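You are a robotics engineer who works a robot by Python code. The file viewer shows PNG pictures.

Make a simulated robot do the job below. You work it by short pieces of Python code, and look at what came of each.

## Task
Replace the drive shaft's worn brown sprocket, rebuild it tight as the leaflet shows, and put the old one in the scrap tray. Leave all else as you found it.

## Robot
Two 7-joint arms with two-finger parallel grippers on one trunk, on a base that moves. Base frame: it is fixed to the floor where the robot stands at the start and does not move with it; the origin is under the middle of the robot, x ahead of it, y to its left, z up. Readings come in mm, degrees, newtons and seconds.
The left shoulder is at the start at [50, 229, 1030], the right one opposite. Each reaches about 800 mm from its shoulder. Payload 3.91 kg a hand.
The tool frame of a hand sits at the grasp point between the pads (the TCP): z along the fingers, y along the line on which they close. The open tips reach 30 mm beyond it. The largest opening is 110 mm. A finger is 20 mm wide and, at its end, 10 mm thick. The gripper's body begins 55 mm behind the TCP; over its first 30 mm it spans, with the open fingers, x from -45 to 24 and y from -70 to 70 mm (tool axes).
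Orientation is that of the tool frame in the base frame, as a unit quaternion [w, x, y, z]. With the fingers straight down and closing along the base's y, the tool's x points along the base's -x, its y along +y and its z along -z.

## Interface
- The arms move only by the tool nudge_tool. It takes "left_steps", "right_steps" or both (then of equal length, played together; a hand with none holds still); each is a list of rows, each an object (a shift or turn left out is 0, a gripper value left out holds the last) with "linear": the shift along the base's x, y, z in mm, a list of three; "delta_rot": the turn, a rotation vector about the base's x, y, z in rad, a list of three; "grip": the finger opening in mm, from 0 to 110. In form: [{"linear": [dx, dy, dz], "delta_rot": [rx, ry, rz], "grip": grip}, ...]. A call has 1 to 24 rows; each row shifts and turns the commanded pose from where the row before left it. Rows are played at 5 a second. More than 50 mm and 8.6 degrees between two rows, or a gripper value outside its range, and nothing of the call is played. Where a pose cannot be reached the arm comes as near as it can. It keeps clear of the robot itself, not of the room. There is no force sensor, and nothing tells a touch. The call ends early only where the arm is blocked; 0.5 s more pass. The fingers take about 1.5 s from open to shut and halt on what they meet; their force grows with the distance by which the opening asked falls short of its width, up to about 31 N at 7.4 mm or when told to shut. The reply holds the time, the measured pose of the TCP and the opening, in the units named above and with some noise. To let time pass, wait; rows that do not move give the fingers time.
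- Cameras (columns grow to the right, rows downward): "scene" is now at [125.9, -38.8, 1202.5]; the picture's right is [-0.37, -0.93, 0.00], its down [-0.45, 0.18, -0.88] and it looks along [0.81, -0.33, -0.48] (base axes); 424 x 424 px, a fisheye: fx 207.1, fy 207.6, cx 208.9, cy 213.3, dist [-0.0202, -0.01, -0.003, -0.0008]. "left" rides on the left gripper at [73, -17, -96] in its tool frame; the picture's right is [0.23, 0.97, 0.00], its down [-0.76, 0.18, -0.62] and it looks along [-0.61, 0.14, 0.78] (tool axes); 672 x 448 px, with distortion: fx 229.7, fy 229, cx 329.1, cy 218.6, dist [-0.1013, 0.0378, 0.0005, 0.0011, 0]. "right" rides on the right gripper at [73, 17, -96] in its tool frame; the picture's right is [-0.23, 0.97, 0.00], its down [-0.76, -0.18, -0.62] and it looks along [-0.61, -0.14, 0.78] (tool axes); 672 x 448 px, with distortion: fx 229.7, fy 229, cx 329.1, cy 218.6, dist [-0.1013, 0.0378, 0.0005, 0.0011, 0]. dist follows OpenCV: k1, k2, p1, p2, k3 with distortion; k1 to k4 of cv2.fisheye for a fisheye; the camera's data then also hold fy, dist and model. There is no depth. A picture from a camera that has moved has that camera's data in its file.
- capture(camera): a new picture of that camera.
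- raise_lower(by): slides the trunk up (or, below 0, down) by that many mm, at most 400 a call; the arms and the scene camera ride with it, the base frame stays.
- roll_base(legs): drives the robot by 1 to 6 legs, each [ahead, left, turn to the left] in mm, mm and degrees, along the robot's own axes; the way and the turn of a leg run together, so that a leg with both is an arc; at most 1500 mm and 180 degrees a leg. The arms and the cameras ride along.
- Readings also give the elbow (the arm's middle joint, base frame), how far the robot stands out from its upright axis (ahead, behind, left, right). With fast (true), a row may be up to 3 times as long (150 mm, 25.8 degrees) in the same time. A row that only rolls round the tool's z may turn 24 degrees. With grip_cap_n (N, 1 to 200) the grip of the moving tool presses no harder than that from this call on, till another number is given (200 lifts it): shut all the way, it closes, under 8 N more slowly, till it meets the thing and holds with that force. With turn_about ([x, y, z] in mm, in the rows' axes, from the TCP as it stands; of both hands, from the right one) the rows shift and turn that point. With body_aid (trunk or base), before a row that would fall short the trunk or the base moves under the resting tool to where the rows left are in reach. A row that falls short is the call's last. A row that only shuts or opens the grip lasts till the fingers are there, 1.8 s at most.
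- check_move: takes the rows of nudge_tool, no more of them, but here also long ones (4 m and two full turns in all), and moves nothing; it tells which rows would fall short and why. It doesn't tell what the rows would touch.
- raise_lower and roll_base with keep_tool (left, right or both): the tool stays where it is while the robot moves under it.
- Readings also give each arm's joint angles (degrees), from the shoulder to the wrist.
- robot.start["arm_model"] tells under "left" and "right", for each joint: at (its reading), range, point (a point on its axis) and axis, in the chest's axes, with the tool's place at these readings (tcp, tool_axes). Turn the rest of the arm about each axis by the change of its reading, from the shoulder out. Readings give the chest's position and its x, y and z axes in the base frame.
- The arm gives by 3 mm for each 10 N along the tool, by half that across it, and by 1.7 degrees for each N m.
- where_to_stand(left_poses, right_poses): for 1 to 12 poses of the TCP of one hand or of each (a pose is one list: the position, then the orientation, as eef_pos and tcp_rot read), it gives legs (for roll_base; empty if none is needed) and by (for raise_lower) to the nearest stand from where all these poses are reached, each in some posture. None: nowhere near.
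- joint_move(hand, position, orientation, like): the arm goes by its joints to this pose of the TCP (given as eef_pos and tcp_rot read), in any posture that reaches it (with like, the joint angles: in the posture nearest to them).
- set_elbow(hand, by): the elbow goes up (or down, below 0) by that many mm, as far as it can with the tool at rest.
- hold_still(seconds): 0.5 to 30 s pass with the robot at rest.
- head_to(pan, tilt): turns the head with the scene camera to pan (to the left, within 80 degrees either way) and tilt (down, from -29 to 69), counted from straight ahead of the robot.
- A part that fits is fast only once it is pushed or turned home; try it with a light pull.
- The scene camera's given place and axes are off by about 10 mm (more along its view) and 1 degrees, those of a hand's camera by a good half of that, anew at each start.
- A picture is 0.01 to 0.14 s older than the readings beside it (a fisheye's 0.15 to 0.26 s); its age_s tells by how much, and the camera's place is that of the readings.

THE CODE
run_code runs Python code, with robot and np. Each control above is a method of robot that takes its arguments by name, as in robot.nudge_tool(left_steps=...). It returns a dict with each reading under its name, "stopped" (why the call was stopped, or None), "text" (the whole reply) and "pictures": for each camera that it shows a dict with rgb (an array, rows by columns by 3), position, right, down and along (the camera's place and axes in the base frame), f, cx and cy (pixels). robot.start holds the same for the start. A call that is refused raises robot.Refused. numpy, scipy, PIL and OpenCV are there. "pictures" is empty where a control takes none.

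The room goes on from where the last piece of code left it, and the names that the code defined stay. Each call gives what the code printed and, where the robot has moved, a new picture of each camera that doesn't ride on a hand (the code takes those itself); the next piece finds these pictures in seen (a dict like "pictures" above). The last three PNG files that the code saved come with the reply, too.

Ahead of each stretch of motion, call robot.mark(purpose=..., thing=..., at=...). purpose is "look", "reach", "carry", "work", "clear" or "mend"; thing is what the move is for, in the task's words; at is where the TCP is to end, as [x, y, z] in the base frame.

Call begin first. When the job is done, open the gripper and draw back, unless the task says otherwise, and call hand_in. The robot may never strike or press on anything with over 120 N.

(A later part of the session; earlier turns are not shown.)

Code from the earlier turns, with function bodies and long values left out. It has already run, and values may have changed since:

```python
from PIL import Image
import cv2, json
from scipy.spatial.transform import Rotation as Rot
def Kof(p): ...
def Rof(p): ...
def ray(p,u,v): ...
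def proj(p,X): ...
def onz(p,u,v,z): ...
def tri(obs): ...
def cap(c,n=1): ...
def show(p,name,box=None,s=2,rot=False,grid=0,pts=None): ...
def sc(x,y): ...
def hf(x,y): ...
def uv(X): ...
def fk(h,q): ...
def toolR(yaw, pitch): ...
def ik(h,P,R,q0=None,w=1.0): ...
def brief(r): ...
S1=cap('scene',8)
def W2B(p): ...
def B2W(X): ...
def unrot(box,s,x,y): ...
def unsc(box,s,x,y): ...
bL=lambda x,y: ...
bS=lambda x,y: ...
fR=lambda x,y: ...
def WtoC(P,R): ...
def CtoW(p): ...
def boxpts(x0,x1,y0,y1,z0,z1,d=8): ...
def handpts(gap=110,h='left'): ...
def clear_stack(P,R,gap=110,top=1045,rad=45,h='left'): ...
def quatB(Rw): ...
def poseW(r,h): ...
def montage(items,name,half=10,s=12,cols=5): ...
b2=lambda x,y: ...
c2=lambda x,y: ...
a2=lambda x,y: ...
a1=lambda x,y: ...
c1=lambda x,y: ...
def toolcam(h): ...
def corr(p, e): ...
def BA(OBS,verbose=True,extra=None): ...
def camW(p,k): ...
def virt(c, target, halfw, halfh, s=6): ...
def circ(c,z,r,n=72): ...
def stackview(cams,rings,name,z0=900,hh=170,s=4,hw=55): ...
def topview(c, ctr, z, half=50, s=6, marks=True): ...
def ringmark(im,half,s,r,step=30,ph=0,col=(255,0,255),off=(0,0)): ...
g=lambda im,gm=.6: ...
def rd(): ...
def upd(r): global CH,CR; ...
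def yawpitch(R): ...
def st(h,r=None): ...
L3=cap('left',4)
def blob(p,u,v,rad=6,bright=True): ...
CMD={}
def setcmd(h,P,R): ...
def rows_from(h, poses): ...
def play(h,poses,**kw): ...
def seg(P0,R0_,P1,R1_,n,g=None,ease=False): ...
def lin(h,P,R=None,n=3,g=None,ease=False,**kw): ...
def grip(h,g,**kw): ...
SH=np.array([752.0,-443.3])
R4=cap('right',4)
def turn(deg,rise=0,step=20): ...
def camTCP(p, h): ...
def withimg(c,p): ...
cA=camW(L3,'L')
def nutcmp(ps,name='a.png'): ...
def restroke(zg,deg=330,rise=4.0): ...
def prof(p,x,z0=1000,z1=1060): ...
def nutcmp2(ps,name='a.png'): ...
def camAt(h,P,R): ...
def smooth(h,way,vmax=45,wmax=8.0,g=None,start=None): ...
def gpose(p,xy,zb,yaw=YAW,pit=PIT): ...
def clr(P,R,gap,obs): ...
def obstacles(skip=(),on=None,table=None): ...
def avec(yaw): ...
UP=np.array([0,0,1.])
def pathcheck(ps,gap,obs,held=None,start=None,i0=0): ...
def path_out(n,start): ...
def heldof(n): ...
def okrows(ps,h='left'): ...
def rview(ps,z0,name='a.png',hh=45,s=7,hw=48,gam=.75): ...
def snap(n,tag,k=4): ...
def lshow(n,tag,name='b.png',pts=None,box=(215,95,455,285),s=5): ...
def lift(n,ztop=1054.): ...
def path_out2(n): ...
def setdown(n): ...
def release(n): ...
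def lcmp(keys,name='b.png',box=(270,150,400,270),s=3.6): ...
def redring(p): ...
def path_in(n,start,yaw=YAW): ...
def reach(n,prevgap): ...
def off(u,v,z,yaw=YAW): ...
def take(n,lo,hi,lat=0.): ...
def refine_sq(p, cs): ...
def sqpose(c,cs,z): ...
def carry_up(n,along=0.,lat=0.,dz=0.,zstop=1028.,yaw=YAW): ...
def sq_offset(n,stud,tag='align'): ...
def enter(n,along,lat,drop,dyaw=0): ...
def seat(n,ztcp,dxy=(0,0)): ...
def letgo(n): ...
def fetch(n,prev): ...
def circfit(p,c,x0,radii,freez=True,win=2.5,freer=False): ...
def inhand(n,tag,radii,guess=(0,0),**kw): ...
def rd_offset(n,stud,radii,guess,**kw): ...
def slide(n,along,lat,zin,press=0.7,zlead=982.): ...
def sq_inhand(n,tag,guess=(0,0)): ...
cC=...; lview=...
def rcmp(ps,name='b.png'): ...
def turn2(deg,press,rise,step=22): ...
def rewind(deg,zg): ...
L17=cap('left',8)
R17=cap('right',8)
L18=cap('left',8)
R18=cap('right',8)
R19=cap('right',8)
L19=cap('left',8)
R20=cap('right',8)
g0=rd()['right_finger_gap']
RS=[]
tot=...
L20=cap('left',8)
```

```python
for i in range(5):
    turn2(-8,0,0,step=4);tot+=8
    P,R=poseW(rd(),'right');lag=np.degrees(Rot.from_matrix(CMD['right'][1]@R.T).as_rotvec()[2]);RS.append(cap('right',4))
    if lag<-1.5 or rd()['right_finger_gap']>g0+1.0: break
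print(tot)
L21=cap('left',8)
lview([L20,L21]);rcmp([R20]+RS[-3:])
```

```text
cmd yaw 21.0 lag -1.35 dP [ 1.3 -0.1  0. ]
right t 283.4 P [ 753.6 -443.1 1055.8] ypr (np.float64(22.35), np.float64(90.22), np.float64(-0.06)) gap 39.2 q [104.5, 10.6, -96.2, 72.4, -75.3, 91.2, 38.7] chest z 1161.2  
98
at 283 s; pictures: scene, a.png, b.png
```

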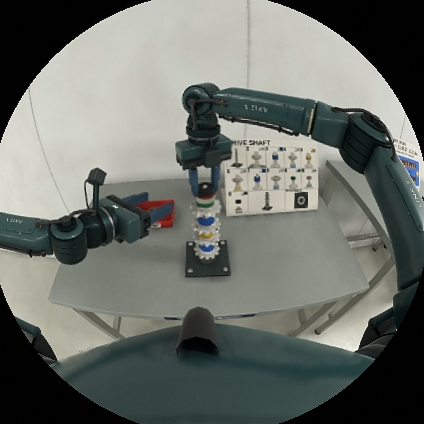

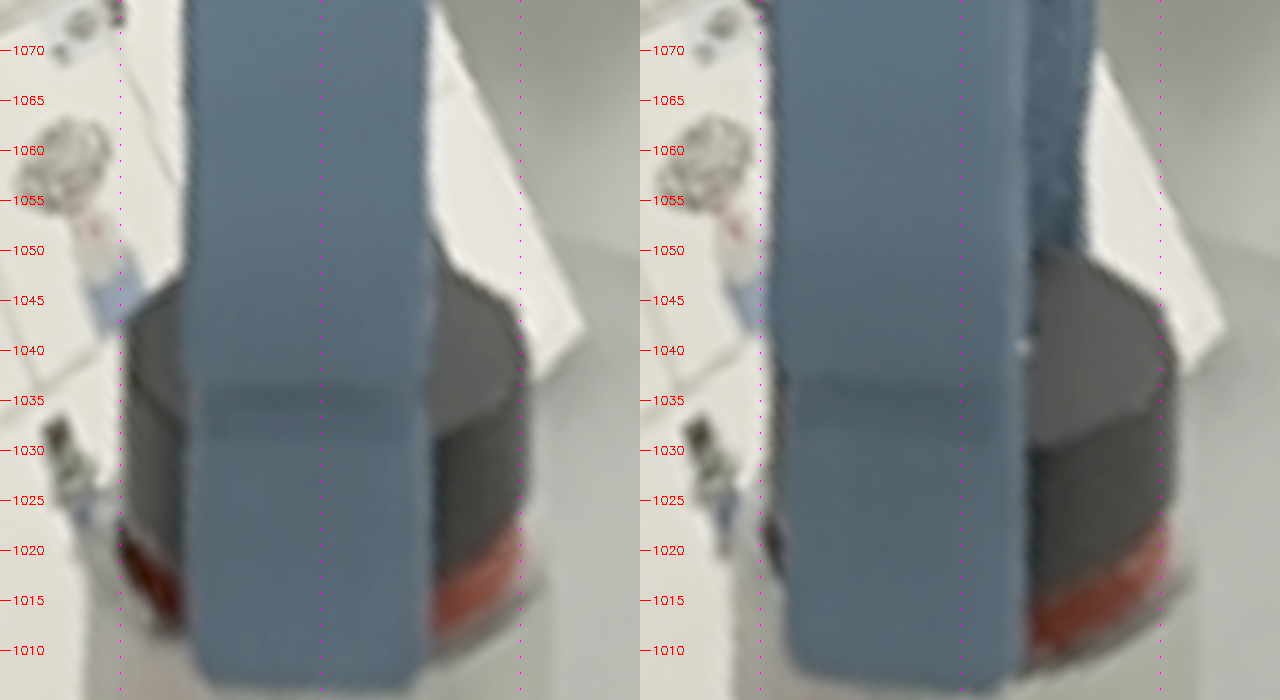

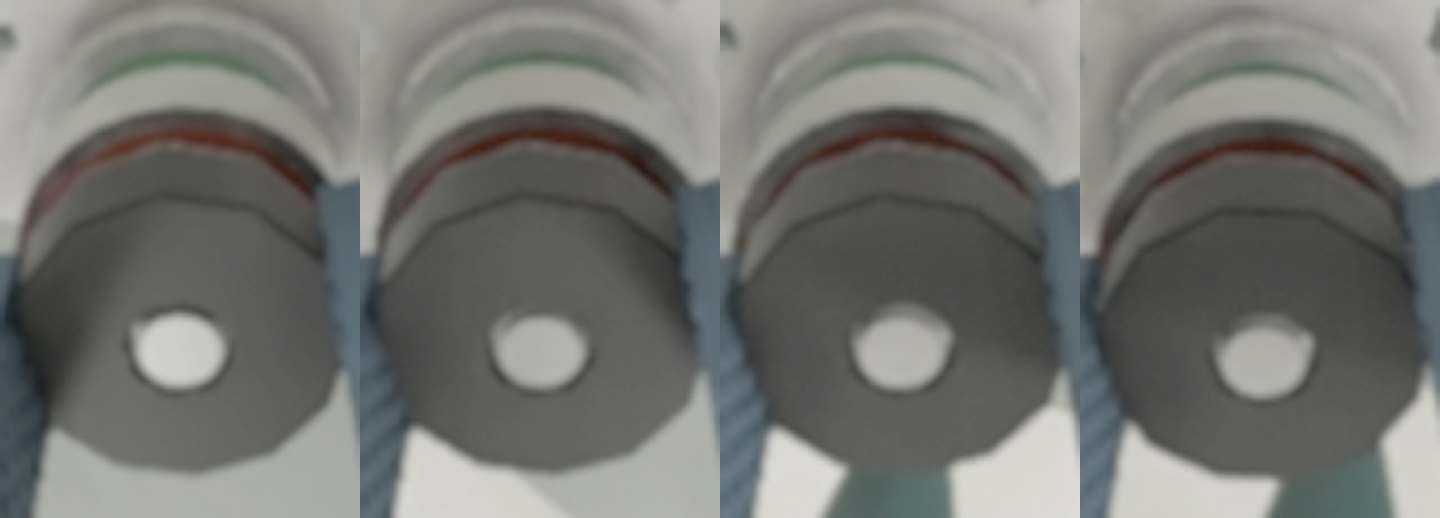

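```python
ims=[]
for p in [R4,RS[-2],RS[-1]]:
    c=camW(p,'R');X=onz(c,*blob(p,324.7,202.3,14),1042)
    ims.append(ringmark(g(topview(c,X[:2]+0,1040.3,26,9),.45),26,9,20.3,ph=-1))
Image.fromarray(np.hstack(ims)).save('a.png')
```

```text
at 283 s; pictures: a.png
```

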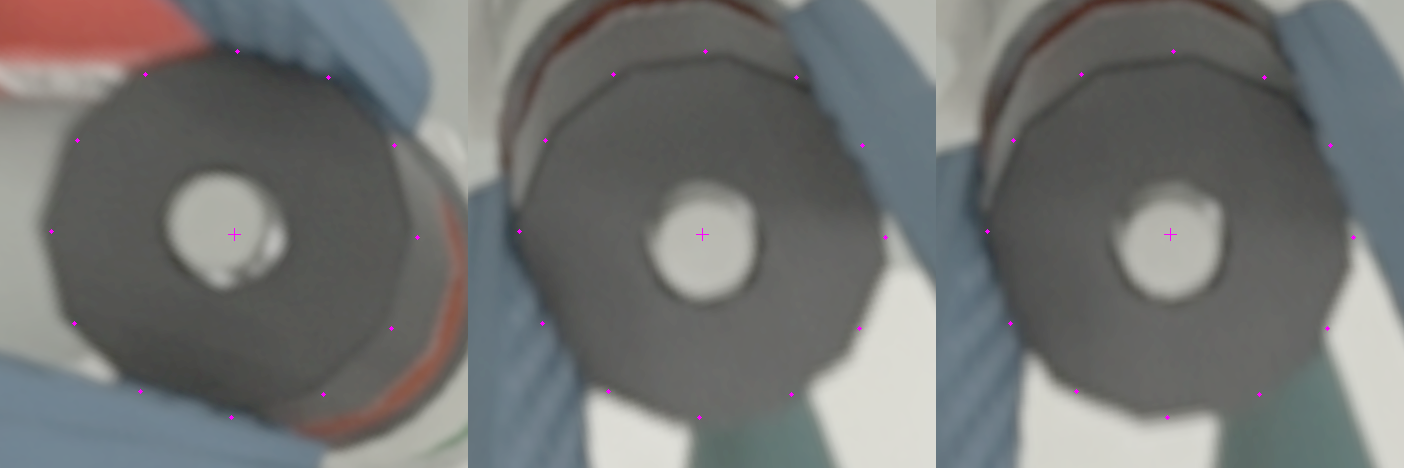

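```python
P,R=CMD['right']
play('right',[(P+3*UP,R,None)]);st('right');L22=cap('left',8)
Pe=np.array([715,-600,1130.]);Re=Rot.from_euler('z',20,degrees=True).as_matrix()@R
robot.mark(purpose='clear',thing='nut',at=W2B(Pe).tolist())
grip('right',62)
ps=smooth('right',[([*P[:2],1112],R,20,25),(Pe,R,0)],g=lambda t:110 if t>.9 else None)
if okrows(ps,'right'):
    play('right',ps);st('right')
    L23=cap('left',8);S3=cap('scene',8)
    ims=[]
    for c,p in [(cA,L3),(cC,L21),(cC,L22),(cC,L23)]:
        im,_=virt(withimg(c,p),np.r_[SH,1025],28,32,6);im=g(im,.6)
        for z in range(995,1056,5):
            y=int((1057-z)*6);cv2.line(im,(0,y),(14,y),(255,0,0));cv2.putText(im,str(z),(16,y+4),0,.35,(255,0,0))
        ims.append(im)
    Image.fromarray(np.hstack(ims)).save('a.png')
    stackview([withimg(cA,L3),withimg(cC,L23)],[],'b.png',z0=895,hh=160,s=3.5)
    Image.fromarray(np.hstack([cv2.resize(p['rgb'][130:310,100:330],None,fx=3,fy=3,interpolation=cv2.INTER_CUBIC) for p in (S1,S3)])).save('c.png')
```

```text
right t 283.7 P [ 753.6 -443.1 1055.8] ypr (np.float64(22.21), np.float64(90.22), np.float64(-0.06)) gap 39.2 q [104.6, 10.7, -96.2, 72.5, -75.2, 91.2, 38.8] chest z 1161.0  
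right t 286.9 P [ 714.7 -602.5 1131.4] ypr (np.float64(21.15), np.float64(89.97), np.float64(-0.11)) gap 110.0 q [113.5, 37.7, -93.7, 91.1, -71.1, 100.1, 33.3] chest z 1159.8
at 287 s; pictures: scene, a.png, b.png, c.png
```

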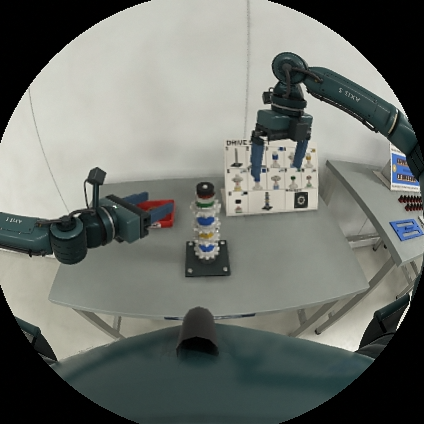

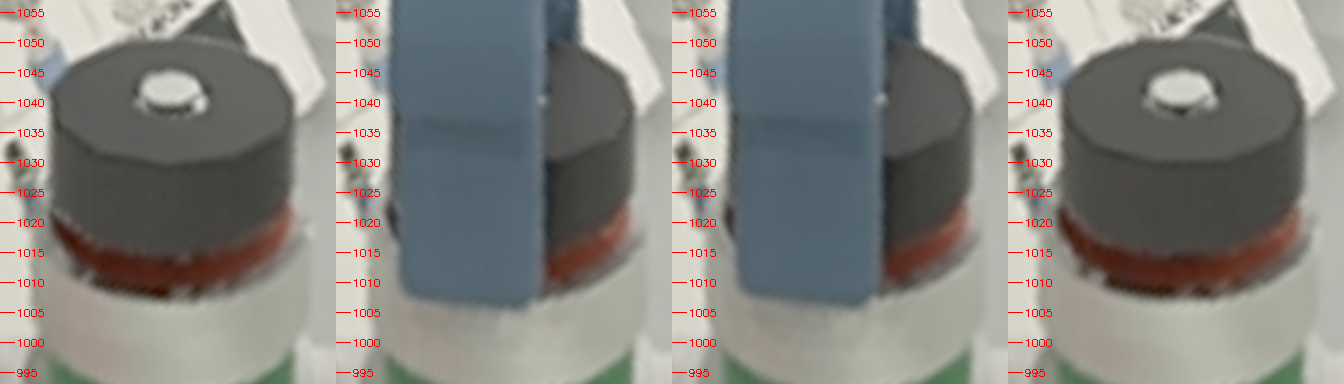

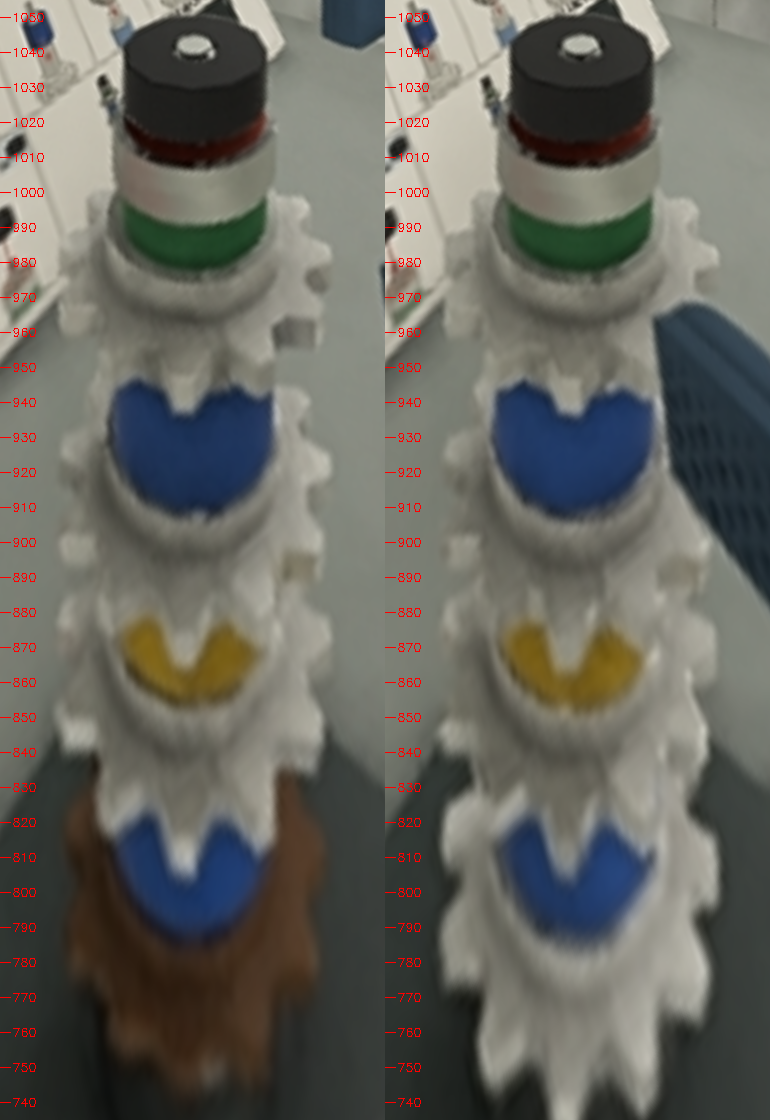

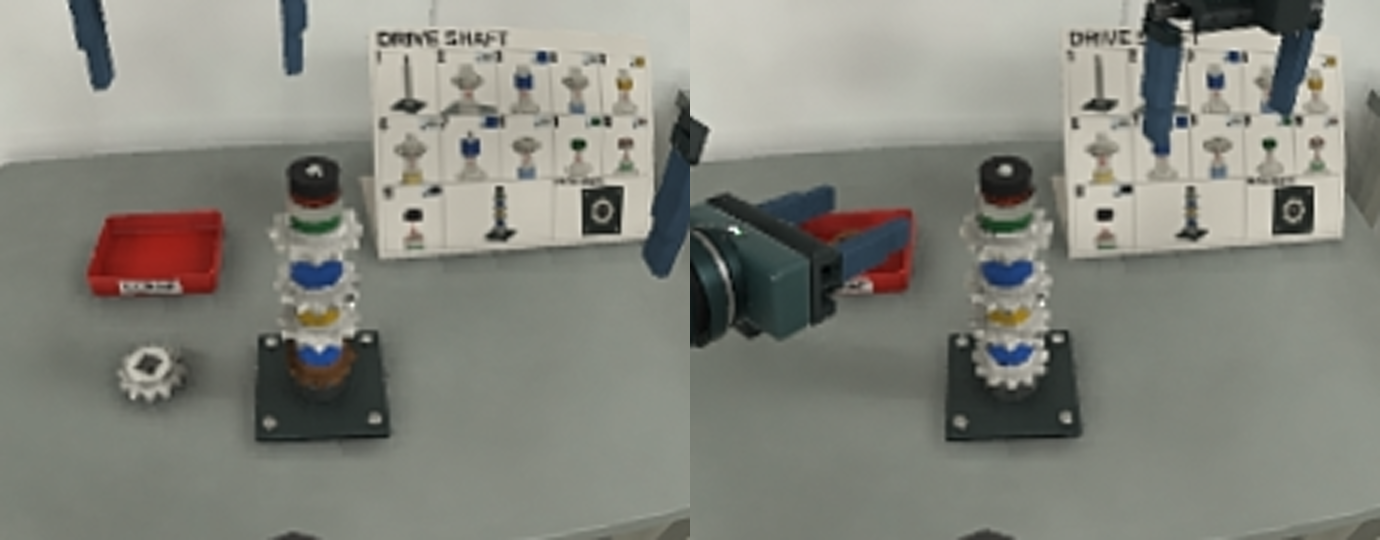

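```python
show(cap('left',4),'a.png',None,2);show(cap('right',4),'b.png',None,2)
```

```text
at 287 s; pictures: a.png, b.png
```

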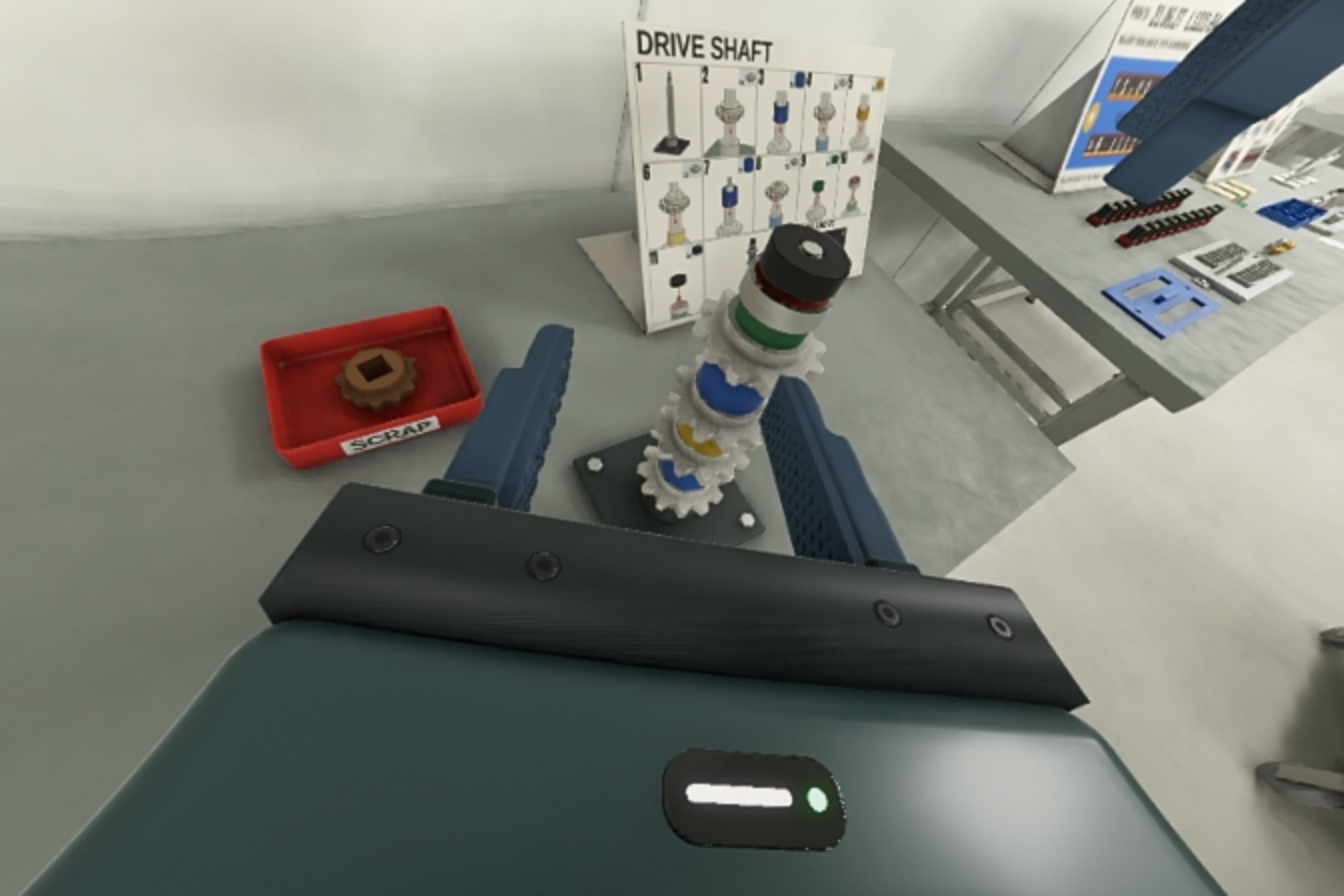

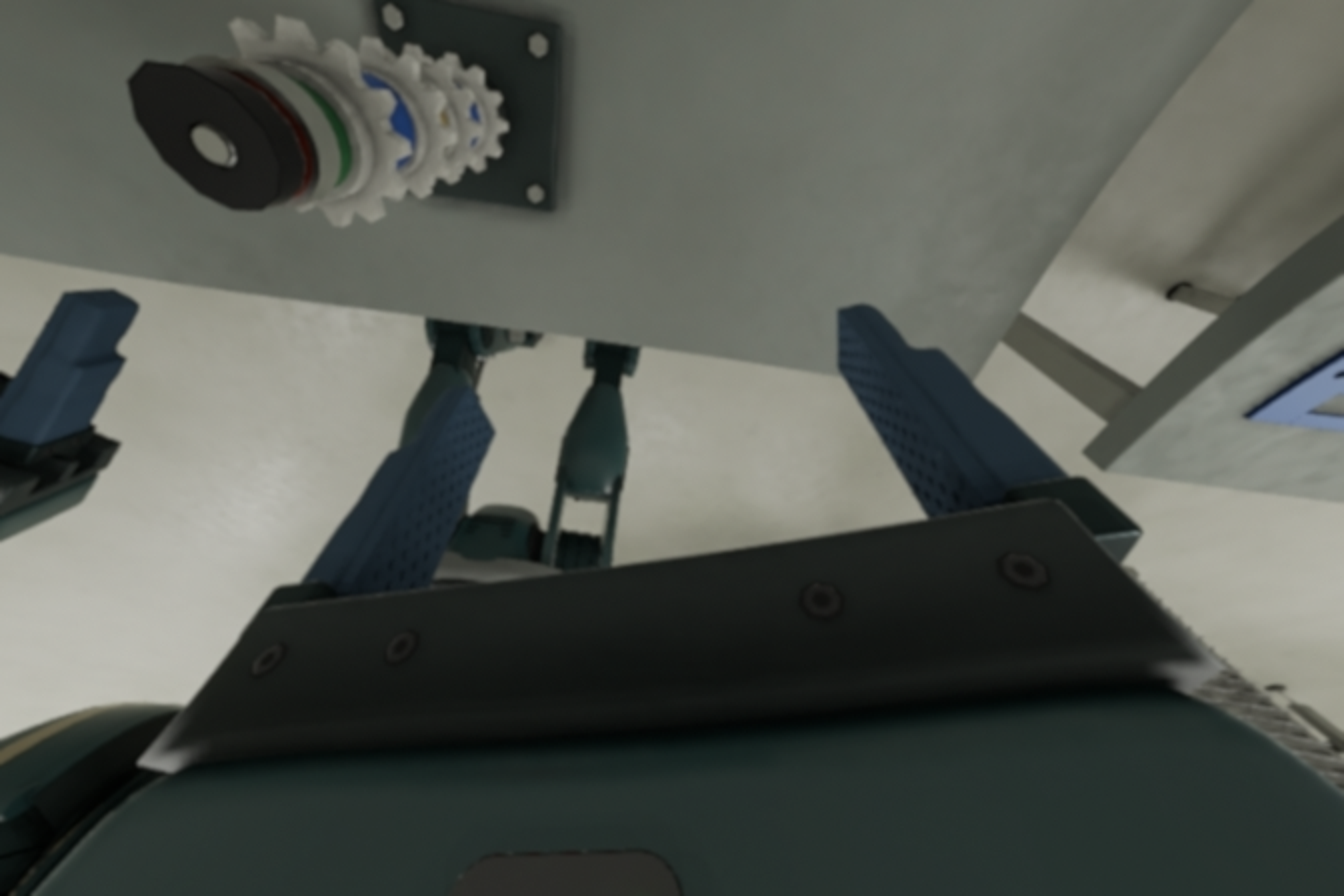

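Request:
hand_in()

```text
Handed in.
```

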